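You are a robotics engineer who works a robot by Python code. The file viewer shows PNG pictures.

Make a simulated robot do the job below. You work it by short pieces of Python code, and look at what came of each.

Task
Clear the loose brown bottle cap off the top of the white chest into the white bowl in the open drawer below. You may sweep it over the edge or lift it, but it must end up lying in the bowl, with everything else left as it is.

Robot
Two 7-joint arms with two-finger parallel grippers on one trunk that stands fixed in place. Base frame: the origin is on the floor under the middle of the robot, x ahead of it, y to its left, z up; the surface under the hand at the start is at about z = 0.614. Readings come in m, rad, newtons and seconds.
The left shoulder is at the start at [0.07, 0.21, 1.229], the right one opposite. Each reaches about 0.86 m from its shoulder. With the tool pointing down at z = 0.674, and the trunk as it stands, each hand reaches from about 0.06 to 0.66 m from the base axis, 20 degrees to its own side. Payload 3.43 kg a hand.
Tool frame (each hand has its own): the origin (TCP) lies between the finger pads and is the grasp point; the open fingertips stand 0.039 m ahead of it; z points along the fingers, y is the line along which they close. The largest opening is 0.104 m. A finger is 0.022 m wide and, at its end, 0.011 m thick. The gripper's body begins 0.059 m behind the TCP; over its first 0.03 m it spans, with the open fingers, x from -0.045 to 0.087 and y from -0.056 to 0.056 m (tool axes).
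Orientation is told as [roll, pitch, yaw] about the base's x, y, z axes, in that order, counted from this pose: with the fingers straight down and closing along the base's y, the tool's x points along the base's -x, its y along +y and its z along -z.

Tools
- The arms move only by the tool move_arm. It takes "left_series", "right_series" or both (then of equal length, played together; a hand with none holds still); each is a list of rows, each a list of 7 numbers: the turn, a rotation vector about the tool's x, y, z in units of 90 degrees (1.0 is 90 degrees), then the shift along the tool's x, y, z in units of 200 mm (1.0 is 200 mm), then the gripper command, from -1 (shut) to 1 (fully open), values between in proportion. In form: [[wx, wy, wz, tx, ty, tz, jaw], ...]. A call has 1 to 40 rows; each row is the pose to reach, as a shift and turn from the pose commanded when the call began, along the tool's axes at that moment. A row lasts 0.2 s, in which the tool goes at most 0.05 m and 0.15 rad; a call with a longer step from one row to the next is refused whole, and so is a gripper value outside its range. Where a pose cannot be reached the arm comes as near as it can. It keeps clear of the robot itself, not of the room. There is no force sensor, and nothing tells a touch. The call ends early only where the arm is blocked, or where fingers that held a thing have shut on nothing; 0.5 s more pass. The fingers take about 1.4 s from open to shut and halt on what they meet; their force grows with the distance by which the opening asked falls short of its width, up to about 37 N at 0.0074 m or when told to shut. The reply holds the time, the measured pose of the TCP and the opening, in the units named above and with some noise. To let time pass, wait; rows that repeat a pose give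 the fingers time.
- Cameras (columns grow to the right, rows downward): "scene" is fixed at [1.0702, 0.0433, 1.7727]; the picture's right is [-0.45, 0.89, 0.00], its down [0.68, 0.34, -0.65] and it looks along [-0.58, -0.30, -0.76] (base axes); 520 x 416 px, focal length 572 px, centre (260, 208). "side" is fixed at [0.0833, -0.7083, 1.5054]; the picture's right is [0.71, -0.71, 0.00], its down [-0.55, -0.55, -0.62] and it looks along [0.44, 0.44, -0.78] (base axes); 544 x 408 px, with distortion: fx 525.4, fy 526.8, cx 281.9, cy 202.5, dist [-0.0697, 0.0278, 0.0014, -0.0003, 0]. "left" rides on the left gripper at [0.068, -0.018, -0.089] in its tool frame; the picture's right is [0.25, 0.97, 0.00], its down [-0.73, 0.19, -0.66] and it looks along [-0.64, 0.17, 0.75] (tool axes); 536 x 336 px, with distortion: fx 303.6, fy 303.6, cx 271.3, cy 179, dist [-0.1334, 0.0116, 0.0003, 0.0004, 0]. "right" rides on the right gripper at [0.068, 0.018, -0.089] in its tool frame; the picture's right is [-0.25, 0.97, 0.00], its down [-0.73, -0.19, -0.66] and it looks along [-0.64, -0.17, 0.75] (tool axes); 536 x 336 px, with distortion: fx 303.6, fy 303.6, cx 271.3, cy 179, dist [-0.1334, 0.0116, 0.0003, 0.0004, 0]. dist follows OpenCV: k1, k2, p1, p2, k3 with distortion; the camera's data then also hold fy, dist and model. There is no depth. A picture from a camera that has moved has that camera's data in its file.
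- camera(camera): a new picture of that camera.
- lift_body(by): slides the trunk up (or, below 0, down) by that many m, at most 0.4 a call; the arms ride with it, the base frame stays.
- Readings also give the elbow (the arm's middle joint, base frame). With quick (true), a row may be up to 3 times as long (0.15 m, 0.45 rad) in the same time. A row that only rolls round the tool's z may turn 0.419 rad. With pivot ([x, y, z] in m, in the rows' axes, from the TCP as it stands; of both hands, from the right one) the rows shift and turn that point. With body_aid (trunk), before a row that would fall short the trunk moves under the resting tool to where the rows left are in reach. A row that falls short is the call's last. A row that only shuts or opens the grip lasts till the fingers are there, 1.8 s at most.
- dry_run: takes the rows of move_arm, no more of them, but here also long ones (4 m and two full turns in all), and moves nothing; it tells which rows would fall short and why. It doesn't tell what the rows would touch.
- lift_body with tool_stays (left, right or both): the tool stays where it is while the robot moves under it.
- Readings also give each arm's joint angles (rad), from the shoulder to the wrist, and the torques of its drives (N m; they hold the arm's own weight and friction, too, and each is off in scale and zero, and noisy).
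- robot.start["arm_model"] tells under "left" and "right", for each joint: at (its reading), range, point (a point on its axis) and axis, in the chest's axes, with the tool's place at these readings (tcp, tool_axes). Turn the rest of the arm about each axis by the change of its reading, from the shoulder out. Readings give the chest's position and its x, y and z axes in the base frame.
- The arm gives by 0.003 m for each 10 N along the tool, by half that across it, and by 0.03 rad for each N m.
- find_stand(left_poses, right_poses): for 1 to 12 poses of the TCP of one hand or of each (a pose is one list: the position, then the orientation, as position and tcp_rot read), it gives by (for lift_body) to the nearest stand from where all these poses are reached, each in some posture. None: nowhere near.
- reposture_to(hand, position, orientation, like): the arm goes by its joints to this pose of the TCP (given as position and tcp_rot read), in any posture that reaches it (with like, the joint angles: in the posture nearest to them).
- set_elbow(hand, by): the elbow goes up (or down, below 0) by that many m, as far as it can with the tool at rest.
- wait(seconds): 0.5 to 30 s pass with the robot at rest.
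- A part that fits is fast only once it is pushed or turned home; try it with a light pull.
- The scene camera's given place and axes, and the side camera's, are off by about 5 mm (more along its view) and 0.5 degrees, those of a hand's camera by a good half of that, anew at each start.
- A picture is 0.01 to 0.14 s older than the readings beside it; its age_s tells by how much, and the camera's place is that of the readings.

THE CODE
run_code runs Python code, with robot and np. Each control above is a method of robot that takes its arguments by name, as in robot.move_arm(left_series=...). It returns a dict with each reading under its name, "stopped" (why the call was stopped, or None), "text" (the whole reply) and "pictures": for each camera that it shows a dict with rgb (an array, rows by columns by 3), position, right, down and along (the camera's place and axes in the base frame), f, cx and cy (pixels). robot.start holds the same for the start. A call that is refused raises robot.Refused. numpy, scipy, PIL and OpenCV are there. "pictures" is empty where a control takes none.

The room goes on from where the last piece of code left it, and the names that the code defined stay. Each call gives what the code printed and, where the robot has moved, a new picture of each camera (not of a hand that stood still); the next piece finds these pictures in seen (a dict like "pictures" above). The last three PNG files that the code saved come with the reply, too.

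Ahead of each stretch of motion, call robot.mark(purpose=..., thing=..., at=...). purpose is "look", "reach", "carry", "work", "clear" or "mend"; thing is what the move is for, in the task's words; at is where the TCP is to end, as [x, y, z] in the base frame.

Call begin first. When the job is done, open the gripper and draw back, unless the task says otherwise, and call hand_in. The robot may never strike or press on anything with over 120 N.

Request:
begin()

```text
The code runs in /workdir/runs/start0.
time_s: 0.0
left_position: [0.306, -0.0461, 1.1111]
left_tcp_rot: [0.003, 0.0, 0.002]
left_finger_gap: 0.1039
left_joint angles: [2.457, -0.03, -1.854, 2.19, -0.778, 0.539, -2.395]
left_joint torques: [11.37, 5.52, 3.71, -3.94, 0.04, -0.12, 0.05]
left_elbow: [0.2964, 0.17, 1.4957]
right_position: [0.3757, -0.4122, 1.0714]
right_tcp_rot: [-0.002, 0.002, -0.001]
right_finger_gap: 0.1039
right_joint angles: [-0.333, 2.176, 0.26, 2.136, -1.136, 0.4, 2.409]
right_joint torques: [12.83, 17.73, 7.39, -2.87, -0.05, -0.09, -0.07]
right_elbow: [0.166, -0.4985, 1.4161]
trunk travel left (down, up): [-0.724, 0.216]
chest position: [0.0022, -0.0027, 1.2285]
chest axes: [[1.0, 0.0004, -0.0028], [-0.0004, 1.0, 0.0021], [0.0028, -0.0021, 1.0]]
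at 0 s; pictures: scene, right, left, side
```

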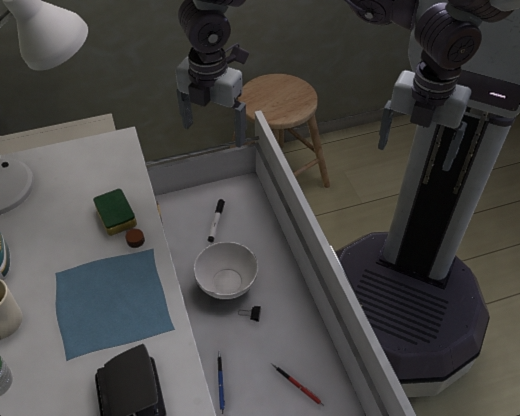

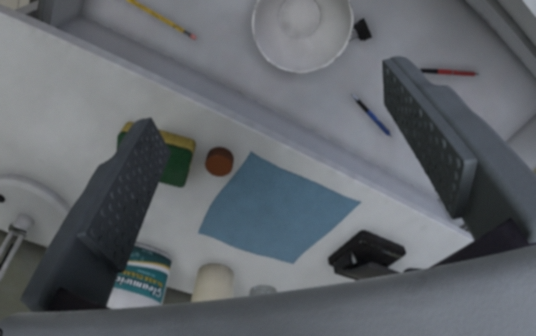

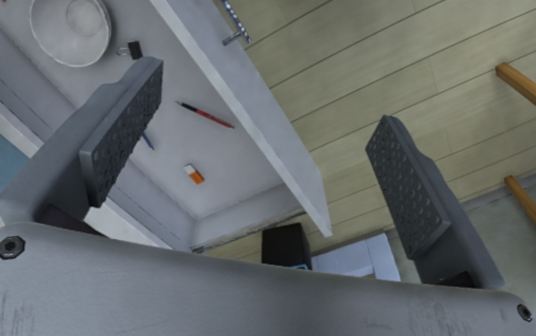

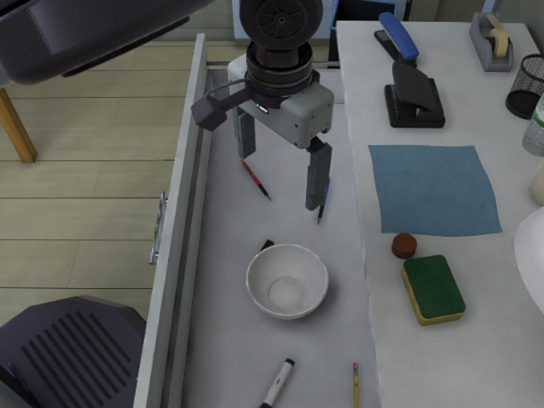

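```python
import cv2
from PIL import Image
S=robot.start
print(S.keys())
P=S['pictures']
for k,p in P.items():
    print(k,{a:(b if a!='rgb' else b.shape) for a,b in p.items()})
def crop(p,box,s,name):
    im=Image.fromarray(p['rgb']).crop(box)
    im=im.resize((im.width*s,im.height*s),Image.BICUBIC); im.save(name)
crop(P['scene'],(80,170,280,320),6,'a.png')
crop(P['side'],(230,200,480,340),5,'b.png')
crop(P['right'],(160,0,380,200),5,'c.png')
print(S['arm_model'])
```

```text
dict_keys(['stopped', 'text', 'time_s', 'left_position', 'left_tcp_rot', 'left_finger_gap', 'left_joint angles', 'left_joint torques', 'left_elbow', 'right_position', 'right_tcp_rot', 'right_finger_gap', 'right_joint angles', 'right_joint torques', 'right_elbow', 'trunk travel left (down, up)', 'chest position', 'chest axes', 'pictures', 'arm_model'])
scene {'position': array([1.0702, 0.0433, 1.7727]), 'right': array([-0.4537,  0.8912,  0.    ]), 'down': array([ 0.6757,  0.344 , -0.652 ]), 'along': array([-0.581 , -0.2958, -0.7582]), 'f': 571.5, 'cx': 260.0, 'cy': 208.0, 'age_s': 0.038, 'rgb': (416, 520, 3)}
right {'position': array([ 0.3075, -0.395 ,  1.1596]), 'right': array([ 2.514e-01,  9.679e-01, -5.000e-04]), 'down': array([ 0.7316, -0.1896,  0.6549]), 'along': array([ 0.6337, -0.1651, -0.7557]), 'f': 303.6, 'cx': 271.3, 'cy': 179.0, 'fy': 303.6, 'dist': array([-0.1334,  0.0116,  0.0003,  0.0004,  0.    ]), 'model': 'radial', 'age_s': 0.019, 'rgb': (336, 536, 3)}
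left {'position': array([ 0.239 , -0.0647,  1.1996]), 'right': array([-0.2539,  0.9672,  0.0014]), 'down': array([0.7298, 0.1906, 0.6565]), 'along': array([ 0.6347,  0.1677, -0.7543]), 'f': 303.6, 'cx': 271.3, 'cy': 179.0, 'fy': 303.6, 'dist': array([-0.1334,  0.0116,  0.0003,  0.0004,  0.    ]), 'model': 'radial', 'age_s': 0.043, 'rgb': (336, 536, 3)}
side {'position': array([ 0.0833, -0.7083,  1.5054]), 'right': array([ 0.7061, -0.7081,  0.    ]), 'down': array([-0.5541, -0.5525, -0.6227]), 'along': array([ 0.441 ,  0.4397, -0.7824]), 'f': 525.4, 'cx': 281.9, 'cy': 202.5, 'fy': 526.8, 'dist': array([-0.0697,  0.0278,  0.0014, -0.0003,  0.    ]), 'model': 'radial', 'age_s': 0.037, 'rgb': (408, 544, 3)}
{'left': {'at': [2.45777, -0.02915, -1.85302, 2.19021, -0.77754, 0.53983, -2.39512], 'range': [[-1.15192, 2.96706], [-0.40143, 2.56563], [-2.56563, 2.56563], [0.03491, 2.51327], [-1.46608, 1.46608], [-2.00713, 2.00713], [-3.00197, 3.00197]], 'point': [[0.0666, 0.1414, 0.0001], [0.0666, 0.2121, 0.0], [0.1336, 0.2091, 0.0827], [0.2961, 0.1732, 0.2699], [0.2697, -0.0153, 0.1495], [0.2986, -0.0419, 0.0848], [0.2989, -0.0421, 0.0298]], 'axis': [[0.0, -1.0, 0.0021], [-0.7769, 0.0013, 0.6296], [-0.6293, 0.0276, -0.7766], [0.7513, 0.2772, -0.5989], [-0.6278, 0.5801, -0.519], [0.6782, 0.7348, 0.001], [-0.005, 0.0033, 1.0]], 'slides': [False, False, False, False, False, False, False], 'tcp': [0.2996, -0.0426, -0.1147], 'tool_axes': [[-1.0, -0.0011, -0.005], [-0.0011, 1.0, -0.0033], [0.005, -0.0033, -1.0]]}, 'right': {'at': [-0.33371, 2.17643, 0.26005, 2.13698, -1.13656, 0.39985, 2.40908], 'range': [[-1.15192, 2.96706], [-0.40143, 2.56563], [-2.56563, 2.56563], [0.03491, 2.51327], [-1.46608, 1.46608], [-2.00713, 2.00713], [-3.00197, 3.00197]], 'point': [[0.0666, -0.1363, 0.0007], [0.0666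, -0.207, 0.0009], [0.0863, -0.2944, 0.0584], [0.162, -0.4941, 0.1892], [0.3456, -0.387, 0.115], [0.3679, -0.4069, 0.0454], [0.3681, -0.4071, -0.0096]], 'axis': [[0.0, -1.0, 0.0021], [-0.9458, 0.0007, 0.3249], [0.1849, -0.8211, 0.5401], [0.015, 0.5518, 0.8338], [0.6831, -0.6146, 0.3945], [0.6686, 0.7436, 0.0006], [0.0046, -0.0034, -1.0]], 'slides': [False, False, False, False, False, False, False], 'tcp': [0.3688, -0.4076, -0.1541], 'tool_axes': [[-1.0, -0.0001, -0.0046], [-0.0001, 1.0, -0.0034], [0.0046, -0.0034, -1.0]]}}
at 0 s; pictures: a.png, b.png, c.png
```

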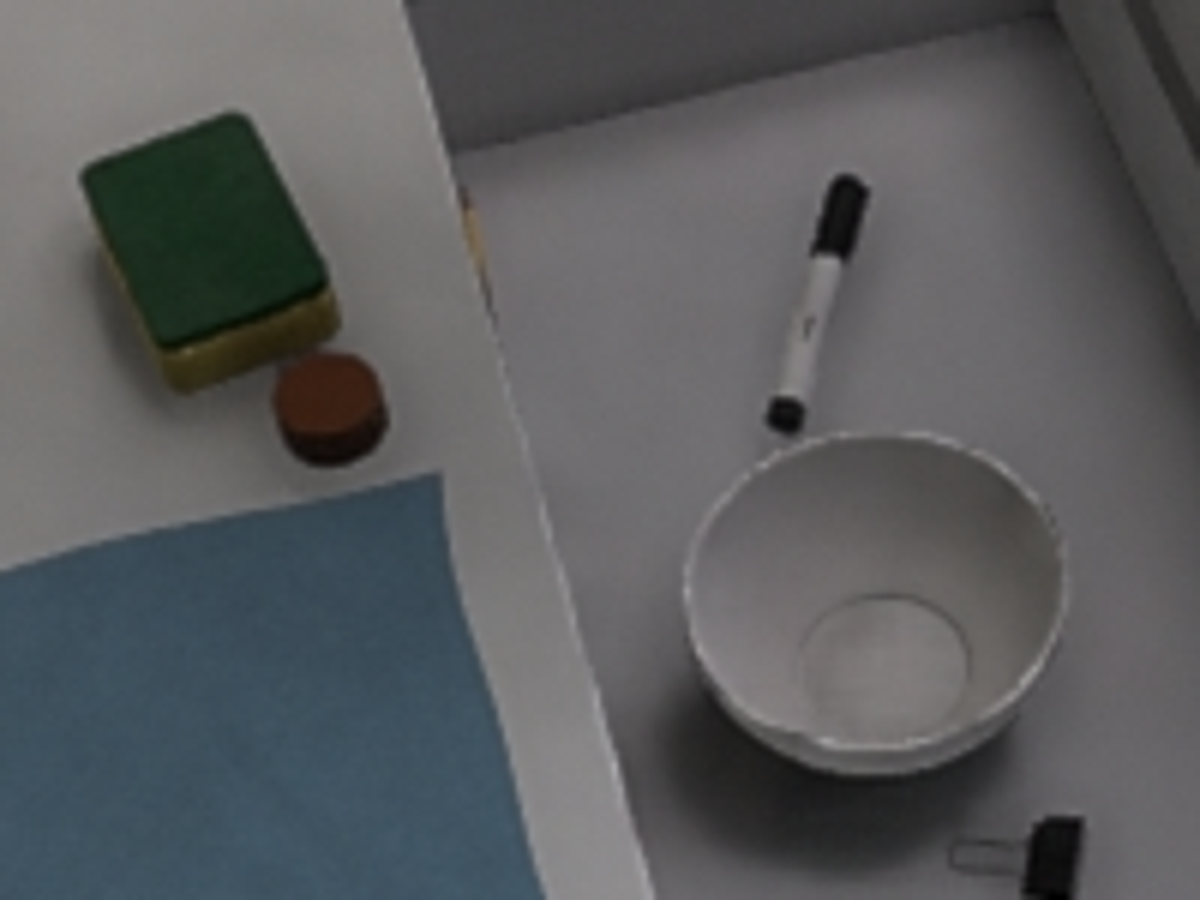

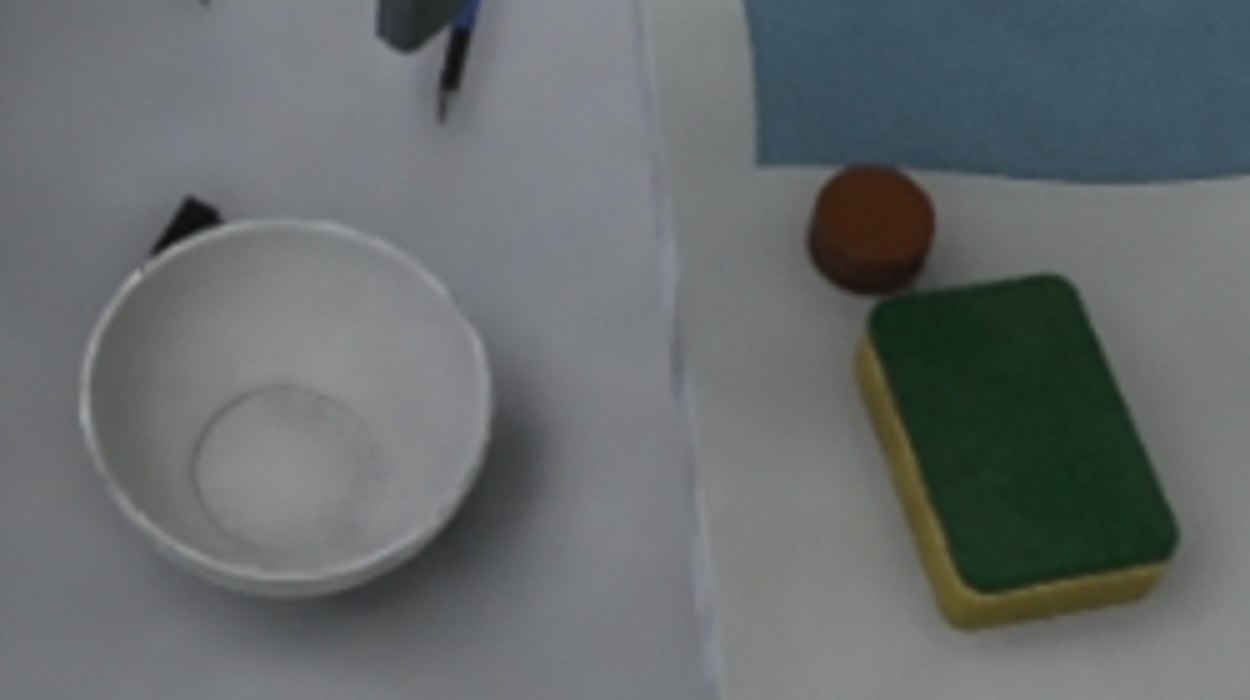

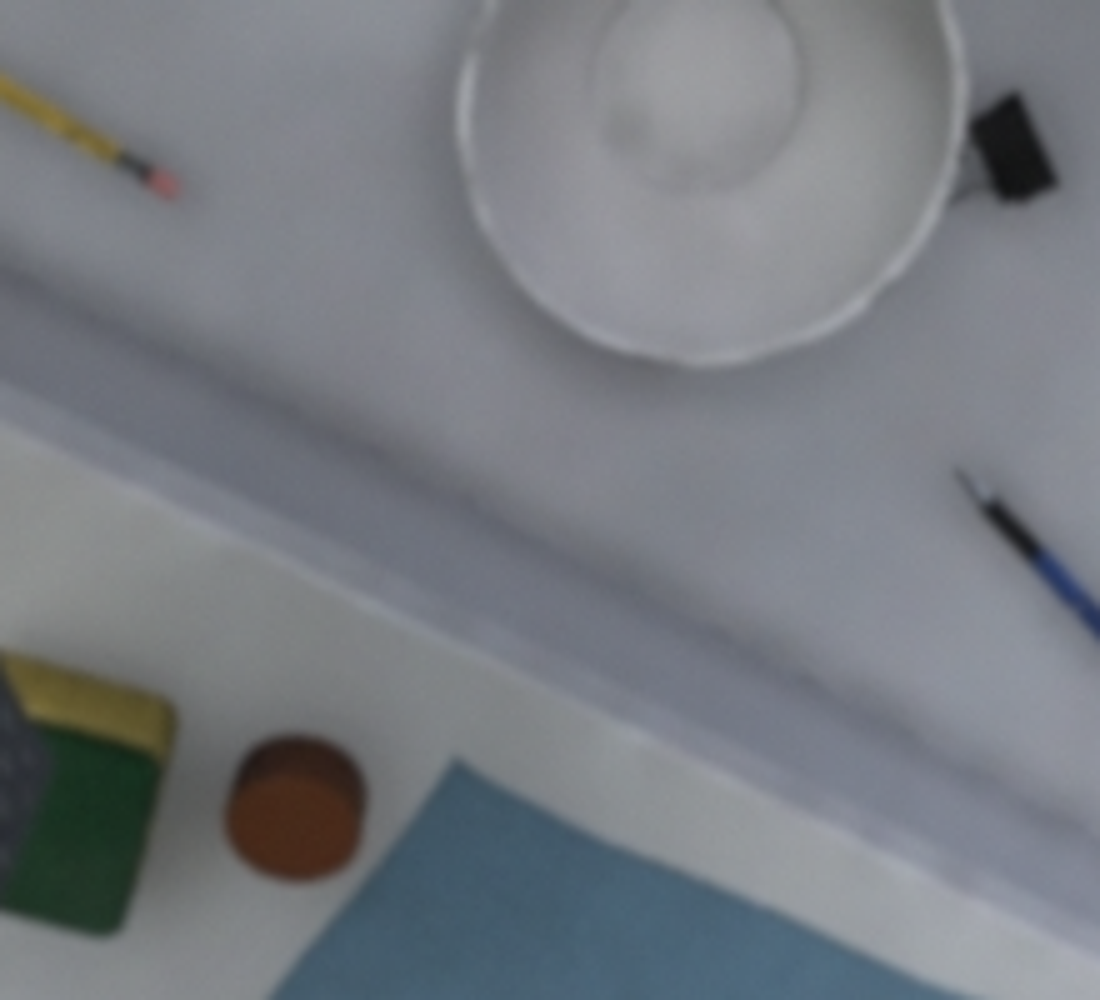

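```python
def KD(p):
    K=np.array([[p['f'],0,p['cx']],[0,p.get('fy',p['f']),p['cy']],[0,0,1.]])
    return K,np.array(p.get('dist',np.zeros(5)),float)
def ray(p,uv):
    K,D=KD(p)
    n=cv2.undistortPointsIter(np.array([[uv]],float),K,D,None,None,(3,100,1e-10))[0,0]
    d=p['right']*n[0]+p['down']*n[1]+p['along']
    return np.array(p['position']),d/np.linalg.norm(d)
def proj(p,X):
    K,D=KD(p); X=np.atleast_2d(X)-p['position']
    c=np.stack([X@p['right'],X@p['down'],X@p['along']],1)
    return cv2.projectPoints(c,np.zeros(3),np.zeros(3),K,D)[0][:,0]
def tri(obs):
    A=np.zeros((3,3));b=np.zeros(3)
    for p,uv in obs:
        o,d=ray(p,uv);M=np.eye(3)-np.outer(d,d);A+=M;b+=M@o
    X=np.linalg.solve(A,b)
    return X,[np.round(proj(p,X)[0]-uv,1) for p,uv in obs]
def onz(p,uv,z):
    o,d=ray(p,uv);return o+d*(z-o[2])/d[2]
A=lambda u,v:(P['scene'],(80+u/6-.5,170+v/6-.5))
B=lambda u,v:(P['side'],(230+u/5-.5,200+v/5-.5))
C=lambda u,v:(P['right'],(160+u/5-.5,v/5-.5))
np.set_printoptions(precision=4,suppress=True)
for n,o in dict(captop=[A(329,394),B(873,213),C(294,826)],
 cloth=[A(441,473),B(757,164),C(459,760)],
 bowlbot=[A(884,670),B(283,470),C(697,85)],
 bowlrim=[A(876,591),B(287,400)],
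 pentip=[B(441,124),C(957,468)],
 sp1=[A(328,282),B(872,302),C(165,762)],
 sp2=[A(165,350),B(1070,273),C(120,937)],
 sp3=[A(240,110),B(968,594)],
 sp4=[A(80,170),B(1180,555)]).items():
    print(n,*tri(o))
    if len(o)==3:
        print('    ',[tri([o[i],o[j]])[0] for i,j in((0,1),(0,2),(1,2))])
```

```text
captop [ 0.536  -0.5235  0.8375] [array([-0.9, -1.3]), array([0.8, 1.6]), array([ 3.7, -0. ])]
     [array([ 0.5378, -0.5206,  0.837 ]), array([ 0.5356, -0.5261,  0.8341]), array([ 0.5287, -0.5242,  0.8484])]
cloth [ 0.5378 -0.4795  0.8193] [array([-1. , -0.8]), array([0.4, 1. ]), array([ 2.7, -0.4])]
     [array([ 0.5388, -0.4772,  0.8189]), array([ 0.5375, -0.4809,  0.8172]), array([ 0.532 , -0.4811,  0.8285])]
bowlbot [ 0.4291 -0.3748  0.6213] [array([-0.9, -0.6]), array([0. , 1.7]), array([3. , 0.7])]
     [array([ 0.4309, -0.372 ,  0.6225]), array([ 0.4271, -0.3768,  0.6146]), array([ 0.4225, -0.3803,  0.6433])]
bowlrim [ 0.4307 -0.3733  0.6763] [array([-0.5,  0.1]), array([-0.5, -0.1])]
pentip [ 0.5799 -0.3135  0.6395] [array([-0.9,  0.8]), array([-0. ,  1.4])]
sp1 [ 0.5015 -0.5451  0.8487] [array([-0.5, -1. ]), array([0.1, 1.9]), array([3.1, 1. ])]
     [array([ 0.5038, -0.5427,  0.849 ]), array([ 0.5005, -0.5478,  0.8447]), array([ 0.4967, -0.5451,  0.8565])]
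sp2 [ 0.5522 -0.5804  0.8486] [array([-1.6, -1.5]), array([-0.1,  1.4]), array([ 3.7, -0.4])]
     [array([ 0.5541, -0.5776,  0.8473]), array([ 0.5515, -0.5822,  0.8461]), array([ 0.5465, -0.5811,  0.8572])]
sp3 [ 0.4486 -0.6193  0.847 ] [array([0.5, 0. ]), array([0.8, 0. ])]
sp4 [ 0.4994 -0.6541  0.847 ] [array([0.1, 0. ]), array([ 0.2, -0. ])]
at 0 s; pictures: none, as the robot has not moved
```

```python
def ortho(p,z,cx,cy,half,n=700):
    # image: up=+x, left=+y
    g=np.linspace(half,-half,n)
    X,Y=np.meshgrid(cx+g,cy+g,indexing='ij')
    uv=proj(p,np.stack([X.ravel(),Y.ravel(),np.full(n*n,z)],1)).reshape(n,n,2).astype(np.float32)
    return cv2.remap(p['rgb'],uv[...,0],uv[...,1],cv2.INTER_CUBIC)
Image.fromarray(np.hstack([ortho(P[k],0.819,0.536,-0.523,0.15,500) for k in('scene','side','right')])).save('a.png')
crop(P['scene'],(0,0,520,416),2,'b.png');crop(P['side'],(0,0,544,408),2,'c.png')
for f,a,b in((A,(275,398),(384,390)),(B,(813,213),(935,213)),(C,(226,822),(362,828))):
    print('cap d',np.linalg.norm(onz(*f(*a),.8375)-onz(*f(*b),.8375)))
for f,a,b in((A,(685,595),(1068,580)),(B,(82,400),(492,400))):
    print('bowl d',np.linalg.norm(onz(*f(*a),.676)-onz(*f(*b),.676)))
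print('edge',onz(*A(408,10),.819),onz(*A(652,890),.819),onz(*C(0,420),.819),onz(*C(1100,965),.819))
print('cloth',onz(*B(1240,177),.819),onz(*A(0,570),.819))
```

```text
cap d 0.037332944900340066
cap d 0.037828000851798896
cap d 0.036981132439026586
bowl d 0.1481989517484865
bowl d 0.14841157193571716
edge [ 0.3574 -0.6137  0.819 ] [ 0.6448 -0.3256  0.819 ] [ 0.4129 -0.561   0.819 ] [ 0.6629 -0.3119  0.819 ]
cloth [ 0.6453 -0.5918  0.819 ] [ 0.6402 -0.5865  0.819 ]
at 0 s; pictures: a.png, b.png, c.png
```

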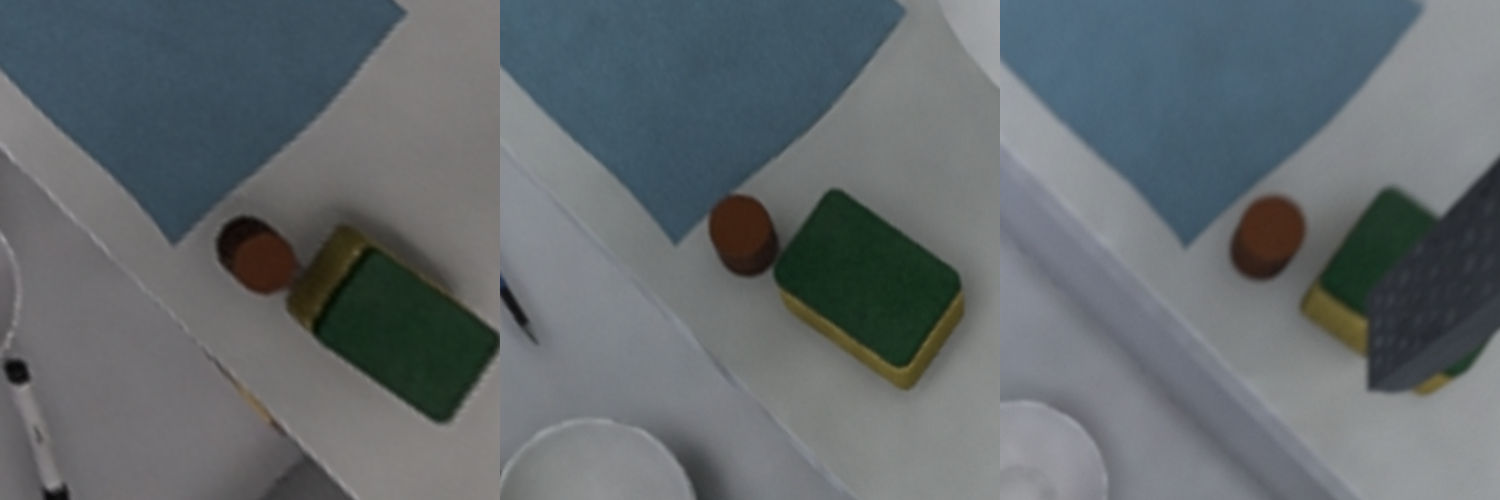

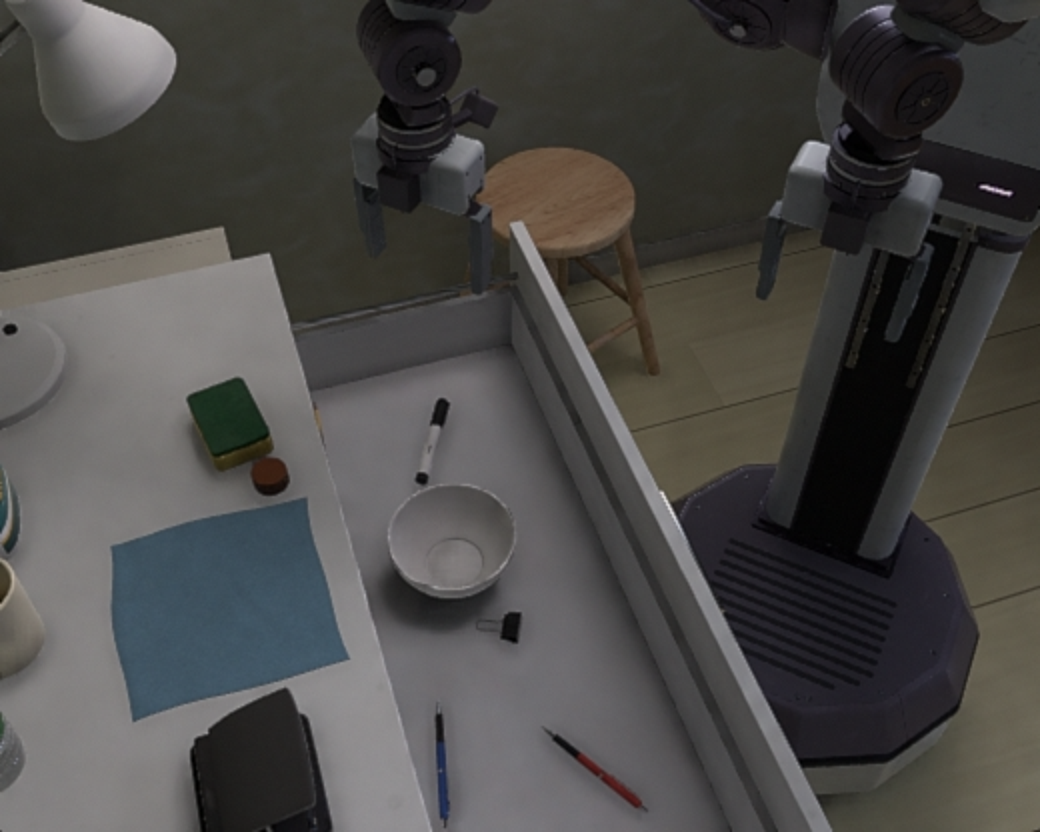

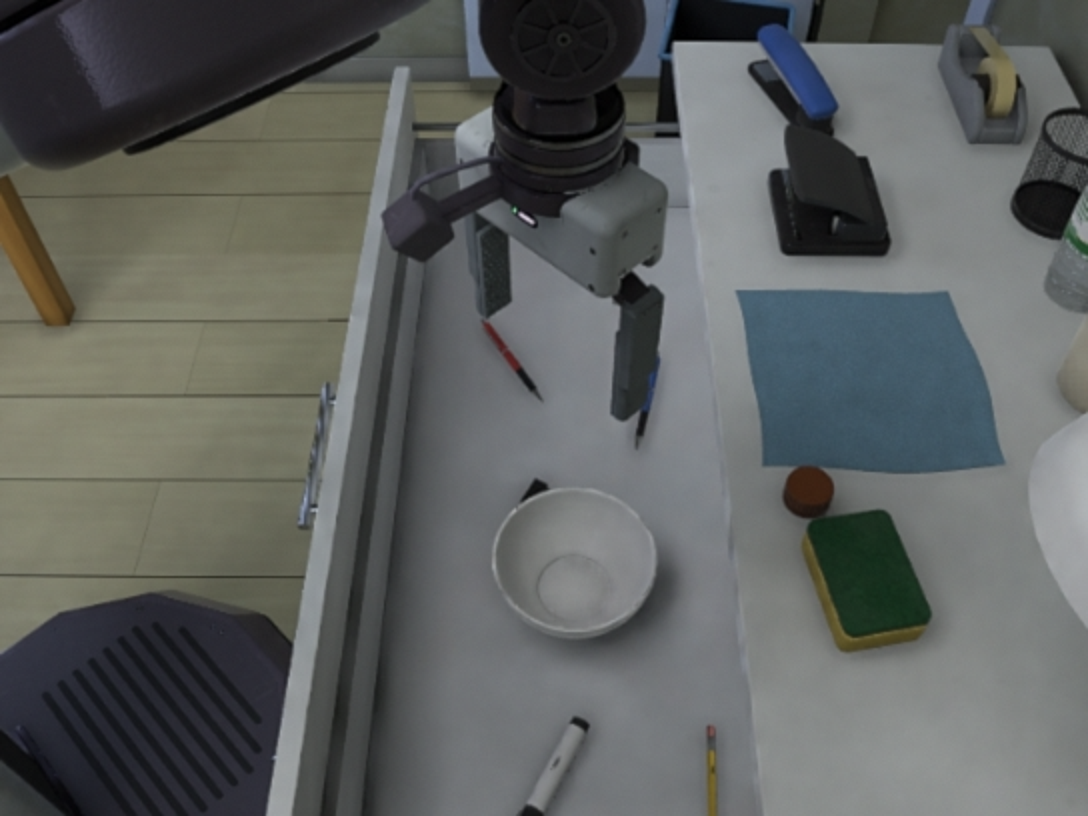

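```python
from scipy.optimize import least_squares
from scipy.spatial.transform import Rotation as Rot
s2=lambda u,v:(P['scene'],(u/2-.5,v/2-.5)); d2=lambda u,v:(P['side'],(u/2-.5,v/2-.5))
print('lamp base',onz(*s2(0,365),.83))
for z in (1.0,1.05,1.1,1.15,1.2,1.25):
    print(z,onz(*s2(176,62),z),onz(*s2(85,140),z),onz(*d2(1029,490),z),onz(*d2(1087,415),z),onz(*d2(1087,625),z))
print('drawer front',[ (z,onz(*s2(518,224),z)@np.array([.7071,-.7071,0]),onz(*d2(402,68),z)@np.array([.7071,-.7071,0])) for z in(.76,.78,.8,.82)])
def Rtool(rpy): return Rot.from_euler('xyz',rpy).as_matrix()@np.diag([-1,1,-1.])
R0=Rtool(S['right_tcp_rot']);p0=np.array(S['right_position'])
def overlay(p,pts,name,box,s):
    im=np.array(Image.fromarray(p['rgb']).crop(box).resize(((box[2]-box[0])*s,(box[3]-box[1])*s),Image.BICUBIC))
    for uv in proj(p,np.array(pts)):
        cv2.circle(im,(int((uv[0]+.5-box[0])*s),int((uv[1]+.5-box[1])*s)),3,(255,0,0),-1)
    Image.fromarray(im).save(name)
pts=[p0+R0@np.array([x,y,z]) for x in(-.011,.011) for y in(-.063,-.052,.052,.063) for z in (.039,)]+[p0+R0@np.array([x,y,z]) for x in(-.03,.03) for y in(-.07,.07) for z in (-.059,-.11)]
overlay(P['side'],pts,'a.png',(170,0,370,230),4);overlay(P['scene'],pts,'b.png',(150,0,290,170),5)
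```

```text
lamp base [ 0.5462 -0.8853  0.83  ]
1.0 [ 0.1609 -0.8906  1.    ] [ 0.3342 -0.8825  1.    ] [ 0.5159 -0.6609  1.    ] [ 0.5923 -0.6587  1.    ] [ 0.4601 -0.7279  1.    ]
1.05 [ 0.2198 -0.8302  1.05  ] [ 0.3818 -0.8226  1.05  ] [ 0.4731 -0.6655  1.05  ] [ 0.5419 -0.6636  1.05  ] [ 0.4228 -0.726   1.05  ]
1.1 [ 0.2786 -0.7698  1.1   ] [ 0.4294 -0.7627  1.1   ] [ 0.4303 -0.6702  1.1   ] [ 0.4916 -0.6685  1.1   ] [ 0.3855 -0.724   1.1   ]
1.15 [ 0.3374 -0.7093  1.15  ] [ 0.4771 -0.7028  1.15  ] [ 0.3875 -0.6749  1.15  ] [ 0.4412 -0.6734  1.15  ] [ 0.3483 -0.7221  1.15  ]
1.2 [ 0.3963 -0.6489  1.2   ] [ 0.5247 -0.6429  1.2   ] [ 0.3447 -0.6796  1.2   ] [ 0.3909 -0.6783  1.2   ] [ 0.311  -0.7202  1.2   ]
1.25 [ 0.4551 -0.5885  1.25  ] [ 0.5723 -0.583   1.25  ] [ 0.3019 -0.6843  1.25  ] [ 0.3405 -0.6832  1.25  ] [ 0.2737 -0.7182  1.25  ]
drawer front [(0.76, np.float64(0.3530266130574501), np.float64(0.360669405488363)), (0.78, np.float64(0.36039492305927767), np.float64(0.36601072436444665)), (0.8, np.float64(0.3677632330611055), np.float64(0.3713520432405303)), (0.82, np.float64(0.3751315430629334), np.float64(0.37669336211661403))]
at 0 s; pictures: a.png, b.png
```

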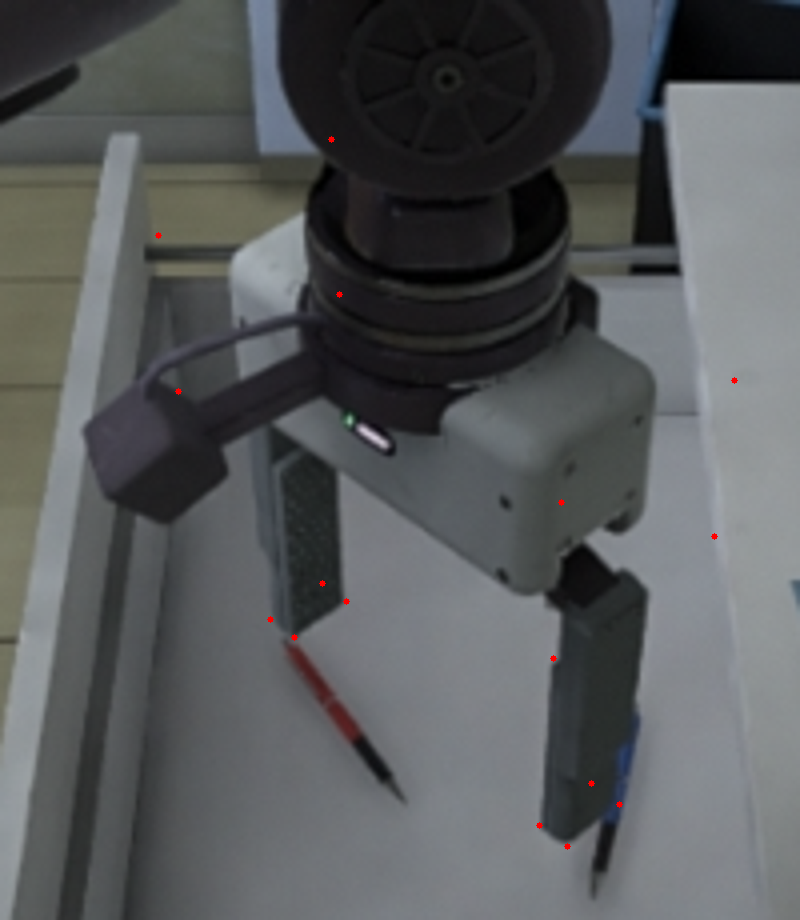

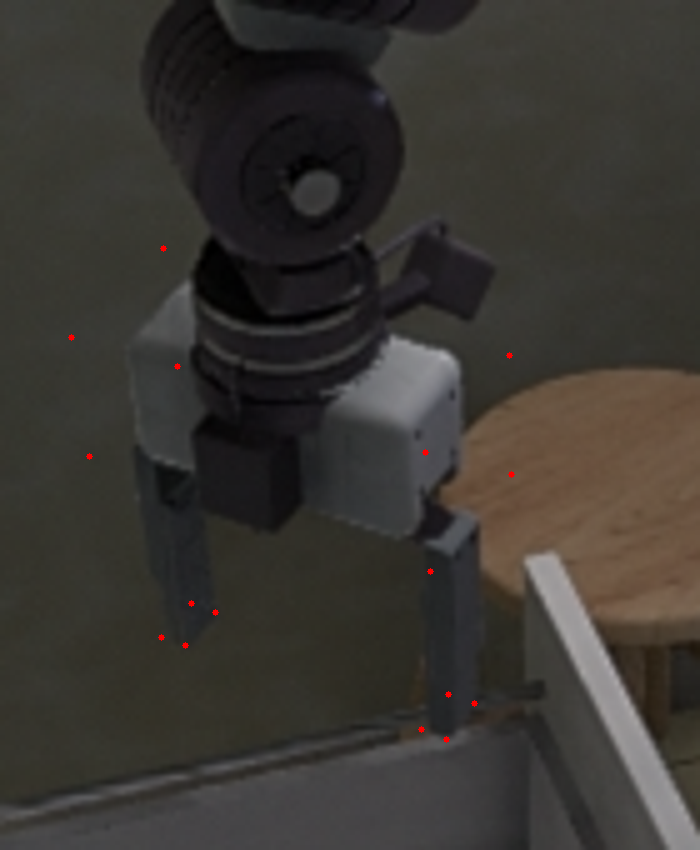

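```python
cmd={'p':p0.copy(),'R':Rtool([0,0,0]),'g':0.104}
jaw=lambda g: float(np.clip(g/0.104*2-1,-1,1))
def rows_from(poses):
    out=[]
    for p,R,g in poses:
        w=Rot.from_matrix(cmd['R'].T@R).as_rotvec()/(np.pi/2)
        t=cmd['R'].T@(np.array(p)-cmd['p'])/0.2
        out.append([*map(float,w),*map(float,t),jaw(g)])
    return out
def go(poses,**k):
    r=robot.move_arm(right_series=rows_from(poses),**k)
    cmd.update(p=np.array(poses[-1][0],float),R=poses[-1][1],g=poses[-1][2])
    print(r['text']);return r
def bez(pts,s):
    pts=[np.array(p,float) for p in pts]
    while len(pts)>1: pts=[a*(1-s)+b*s for a,b in zip(pts,pts[1:])]
    return pts[0]
ease=lambda n:[(1-np.cos(np.pi*i/n))/2 for i in range(1,n+1)]
YAW=np.radians(50);RG=Rtool([0,0,YAW])
pre=np.array([0.536,-0.523,0.91])
app=[(bez([p0,[0.53,-0.519,1.02],pre],s),Rtool([0,0,YAW*s]),0.104+(0.062-0.104)*s) for s in ease(13)]
print(np.linalg.norm(np.diff([p0]+[a[0] for a in app],axis=0),axis=1))
rest=[([0.536,-0.523,0.861],RG,.062),([0.536,-0.523,0.92],RG,.03),([0.431,-0.374,0.88],RG,.03),([0.431,-0.374,0.78],RG,.03),([0.431,-0.374,0.72],RG,.03),([0.431,-0.374,0.665],RG,.03)]
print(robot.dry_run(right_series=rows_from(app+rest))['text'])
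```

```text
[0.0056 0.0161 0.0247 0.0304 0.033  0.0327 0.0305 0.0272 0.0234 0.0193
 0.0147 0.0093 0.0032]
right hand would fall short: row 14, 15, 17, 18, 19 (row 14: joint 1, 2 at its end (1 is at the shoulder); short by 0.047 m and 0.0 rad; another posture of the arm reaches the last pose; with body_aid the robot looks for a place from which the rows are in reach)
at 4 s; pictures: scene, side
```

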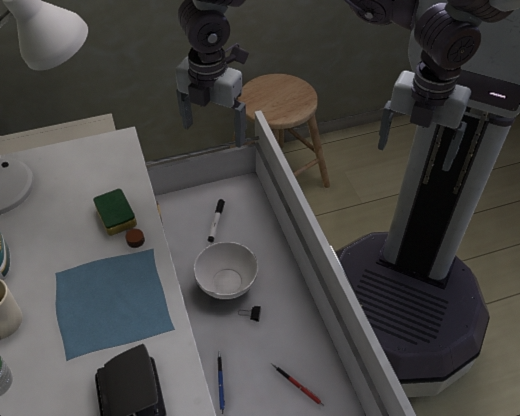

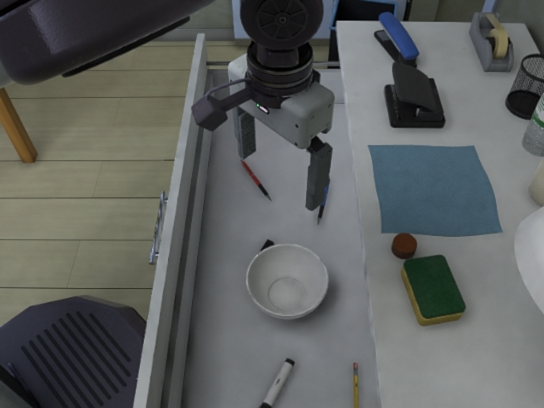

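```python
M=S['arm_model']['right'];CP=np.array(S['chest position']);CA=np.array(S['chest axes']).T
def fk(q,dz=0):
    T=np.eye(4);pts=[]
    for i in range(7):
        pt=np.array(M['point'][i]);ax=np.array(M['axis'][i]);ax/=np.linalg.norm(ax)
        pts.append(T[:3,:3]@pt+T[:3,3])
        R=Rot.from_rotvec(ax*(q[i]-M['at'][i])).as_matrix()
        D=np.eye(4);D[:3,:3]=R;D[:3,3]=pt-R@pt;T=T@D
    p=T[:3,:3]@np.array(M['tcp'])+T[:3,3];R=T[:3,:3]@np.array(M['tool_axes']).T
    o=CP+[0,0,dz]
    return CA@p+o,CA@R,np.array(pts)@CA.T+o
q0=np.array(S['right_joint angles']);print(fk(q0)[0],fk(q0)[2][3])
lo,hi=np.array(M['range']).T
def ik(p,R,qi,dz=0,w=1e-3):
    def f(q):
        a,b,_=fk(q,dz);return np.r_[a-p,0.3*Rot.from_matrix(b@R.T).as_rotvec(),w*(q-qi)]
    r=least_squares(f,np.clip(qi,lo+.031,hi-.031),bounds=(lo+.03,hi-.03));return r.x,np.linalg.norm(r.fun[:6])
G=np.array([0.536,-0.523,0.861]);Bw=np.array([0.431,-0.374,0.665])
for dz in(0,-.1,-.15,-.2,-.25):
    q=q0
    for p in(pre,G,Bw):
        q,e=ik(p,RG,q,dz);print(dz,p,q.round(2),round(e,4),fk(q,dz)[2][3])
rng=np.random.default_rng(0)
for i in range(14):
    q,e=ik(pre,RG,rng.uniform(lo,hi))
    if e<1e-3:
        q2,e2=ik(G,RG,q);q3,e3=ik(Bw,RG,q2);print(q.round(2),fk(q)[2][3],round(e2,4),round(e3,4))
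print(robot.find_stand(right_poses=[[*p,0,0,YAW] for p in(pre,G,Bw)])['text'])
```

```text
[ 0.3711 -0.4099  1.0727] [ 0.1648 -0.4972  1.4162]
0 [ 0.536 -0.523  0.91 ] [-1.12  2.52 -0.08  1.25 -0.23  0.66  1.53] 0.01 [ 0.3409 -0.4183  1.3262]
0 [ 0.536 -0.523  0.861] [-1.12  2.47 -0.05  1.36 -0.23  0.5   1.51] 0.042 [ 0.3319 -0.4314  1.3218]
0 [ 0.431 -0.374  0.665] [-1.12  2.35 -0.    1.94 -0.21 -0.05  1.54] 0.1693 [ 0.3071 -0.462   1.3099]
-0.1 [ 0.536 -0.523  0.91 ] [-0.94  2.5   0.02  1.23 -0.55  0.8   1.33] 0.0 [ 0.3172 -0.4205  1.2733]
-0.1 [ 0.536 -0.523  0.861] [-1.05  2.48  0.06  1.21 -0.5   0.73  1.35] 0.0 [ 0.3273 -0.4269  1.2429]
-0.1 [ 0.431 -0.374  0.665] [-1.12  2.51 -0.    1.92 -0.21  0.01  1.68] 0.0754 [ 0.3403 -0.4192  1.2259]
-0.15 [ 0.536 -0.523  0.91 ] [-0.85  2.53 -0.01  1.21 -0.63  0.88  1.27] 0.0 [ 0.3077 -0.4123  1.2488]
-0.15 [ 0.536 -0.523  0.861] [-0.94  2.5   0.04  1.22 -0.58  0.79  1.3 ] 0.0 [ 0.3163 -0.4221  1.2224]
-0.15 [ 0.431 -0.374  0.665] [-1.12  2.54  0.04  1.89 -0.26  0.05  1.71] 0.0287 [ 0.3456 -0.4109  1.1784]
-0.2 [ 0.536 -0.523  0.91 ] [-0.81  2.54  0.11  1.1  -0.92  0.95  1.06] 0.0 [ 0.3032 -0.4092  1.2085]
-0.2 [ 0.536 -0.523  0.861] [-0.88  2.48  0.17  1.15 -0.87  0.83  1.11] 0.0 [ 0.3063 -0.4241  1.1858]
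-0.2 [ 0.431 -0.374  0.665] [-1.11  2.36  0.34  1.89 -0.63  0.07  1.63] 0.0 [ 0.3148 -0.4518  1.1178]
-0.25 [ 0.536 -0.523  0.91 ] [-0.88  2.54  0.36  0.81 -1.44  0.9   0.62] 0.0054 [ 0.3171 -0.403   1.1462]
-0.25 [ 0.536 -0.523  0.861] [-0.94  2.46  0.47  0.9  -1.36  0.78  0.73] 0.0 [ 0.3147 -0.422   1.1254]
-0.25 [ 0.431 -0.374  0.665] [-1.09  2.19  0.65  1.93 -0.99  0.08  1.57] 0.0 [ 0.276  -0.4884  1.0589]
[1.87 0.41 2.54 1.14 0.59 0.65 2.09] [ 0.3805 -0.3673  1.2993] 0.0 0.0
[ 1.52  0.87 -1.69  0.77 -1.44  0.09  0.6 ] [ 0.3197 -0.4622  1.2121] 0.0 0.0
[ 1.52  0.87 -1.69  0.77 -1.44  0.09  0.6 ] [ 0.3196 -0.4623  1.2121] 0.0 0.0
[1.54 0.31 1.74 0.77 1.44 0.09 2.75] [ 0.3976 -0.346   1.2121] 0.0 0.0
by: -0.1
at 8 s; pictures: scene, side
```

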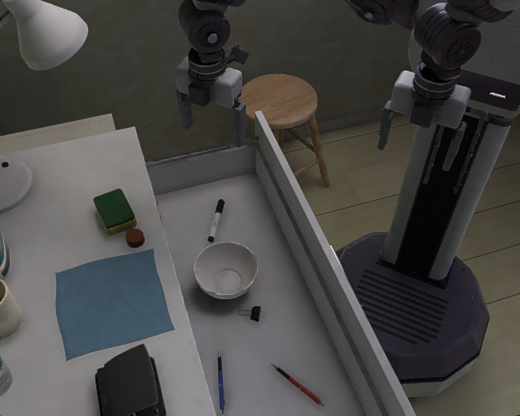

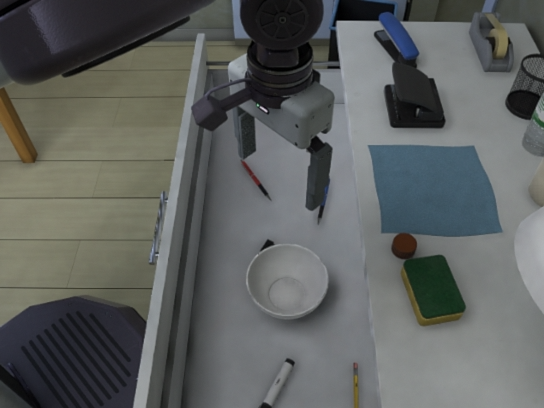

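```python
U=np.array([0,0,.13])
app=[(bez([p0,[0.52,-0.512,p0[2]],pre+U],s),Rtool([0,0,YAW*s]),0.104+(0.062-0.104)*s) for s in ease(11)]
rest=[(np.array(p)+U,RG,.06) for p in([0.536,-0.523,0.858],[0.536,-0.523,0.91],[0.48,-0.44,0.91],[0.431,-0.374,0.86],[0.431,-0.374,0.77])]
print(robot.dry_run(right_series=rows_from(app+rest))['text'])
```

```text
every row is in reach
at 12 s; pictures: scene, side
```

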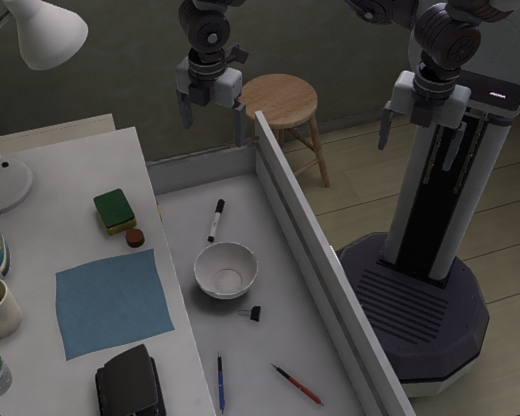

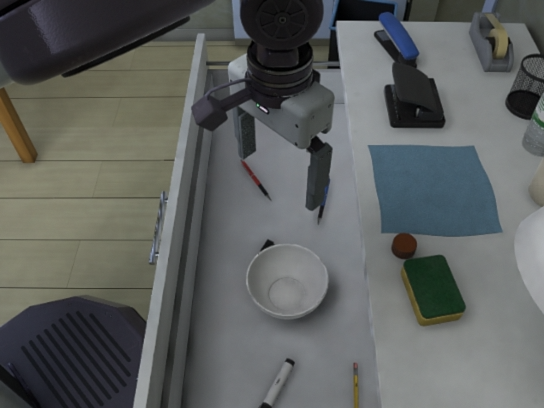

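```python
robot.mark(purpose="reach",thing="brown bottle cap",at=pre.tolist())
r=robot.lift_body(by=-0.13);print(r['right_position'],r['stopped'])
cmd['p']=p0-U
assert r['stopped'] is None and np.linalg.norm(cmd['p']-r['right_position'])<0.006
r=go([(p-U,R,g) for p,R,g in app])
```

```text
[0.3743, -0.4112, 0.9411] None
time_s: 18.8
left_position: [0.3054, -0.0466, 0.9816]
left_tcp_rot: [0.003, 0.002, 0.002]
left_finger_gap: 0.1039
left_joint angles: [2.459, -0.03, -1.854, 2.189, -0.777, 0.543, -2.395]
left_joint torques: [10.91, 5.66, 3.96, -3.28, 0.03, -0.09, 0.07]
left_elbow: [0.3009, 0.172, 1.3708]
right_position: [0.5332, -0.5214, 0.9094]
right_tcp_rot: [0.005, 0.0, 0.868]
right_finger_gap: 0.0624
right_joint angles: [-0.871, 2.464, 0.133, 1.232, -0.785, 0.785, 1.19]
right_joint torques: [23.33, 12.37, 3.0, -5.05, -0.17, -0.02, -0.08]
right_elbow: [0.3047, -0.4283, 1.2569]
right joints allow a turn about the tool's z of: [2.269, -4.363]
trunk travel left (down, up): [-0.594, 0.346]
chest position: [0.0031, -0.0021, 1.098]
chest axes: [[1.0, 0.0, -0.0035], [0.0, 1.0, 0.0021], [0.0035, -0.0021, 1.0]]
at 19 s; pictures: scene, right, left, side
```

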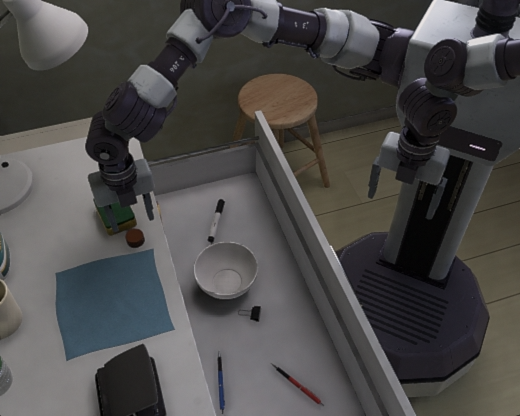

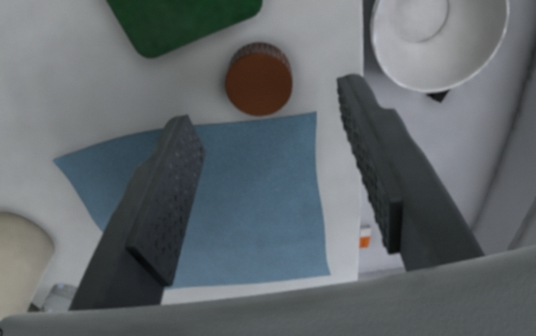

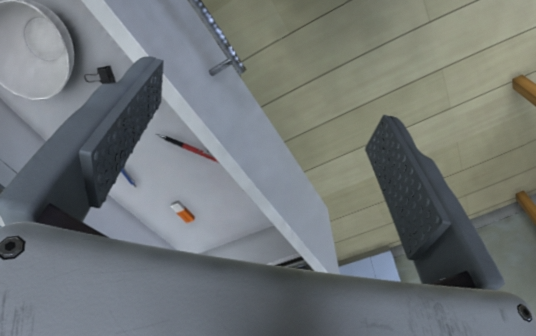

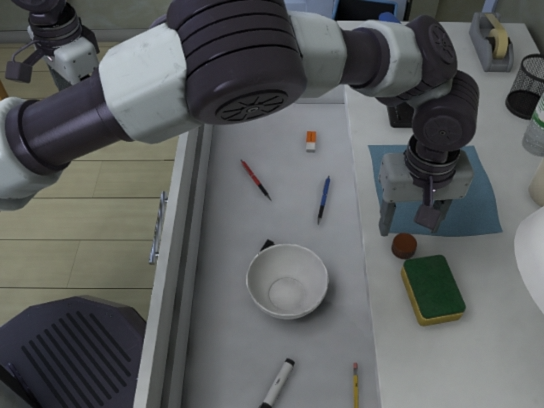

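```python
P1=dict(seen);h=P1['right']
crop(h,(150,10,390,170),5,'a.png')
p1=np.array(r['right_position']);R1=Rtool(r['right_tcp_rot'])
print(h['position'],p1+R1@np.array([.068,.018,-.089]))
pts=[p1+R1@np.array([x,y,.039]) for x in(-.011,.011) for y in(-.0422,-.0312,.0312,.0422)]
overlay(h,pts,'a.png',(150,10,390,170),5)
overlay(P1['side'],pts,'b.png',(360,180,470,290),8)
overlay(P1['scene'],pts,'c.png',(80,170,180,270),8)
```

```text
[ 0.4774 -0.5616  1.0003] [ 0.4759 -0.5619  0.9985]
at 19 s; pictures: a.png, b.png, c.png
```

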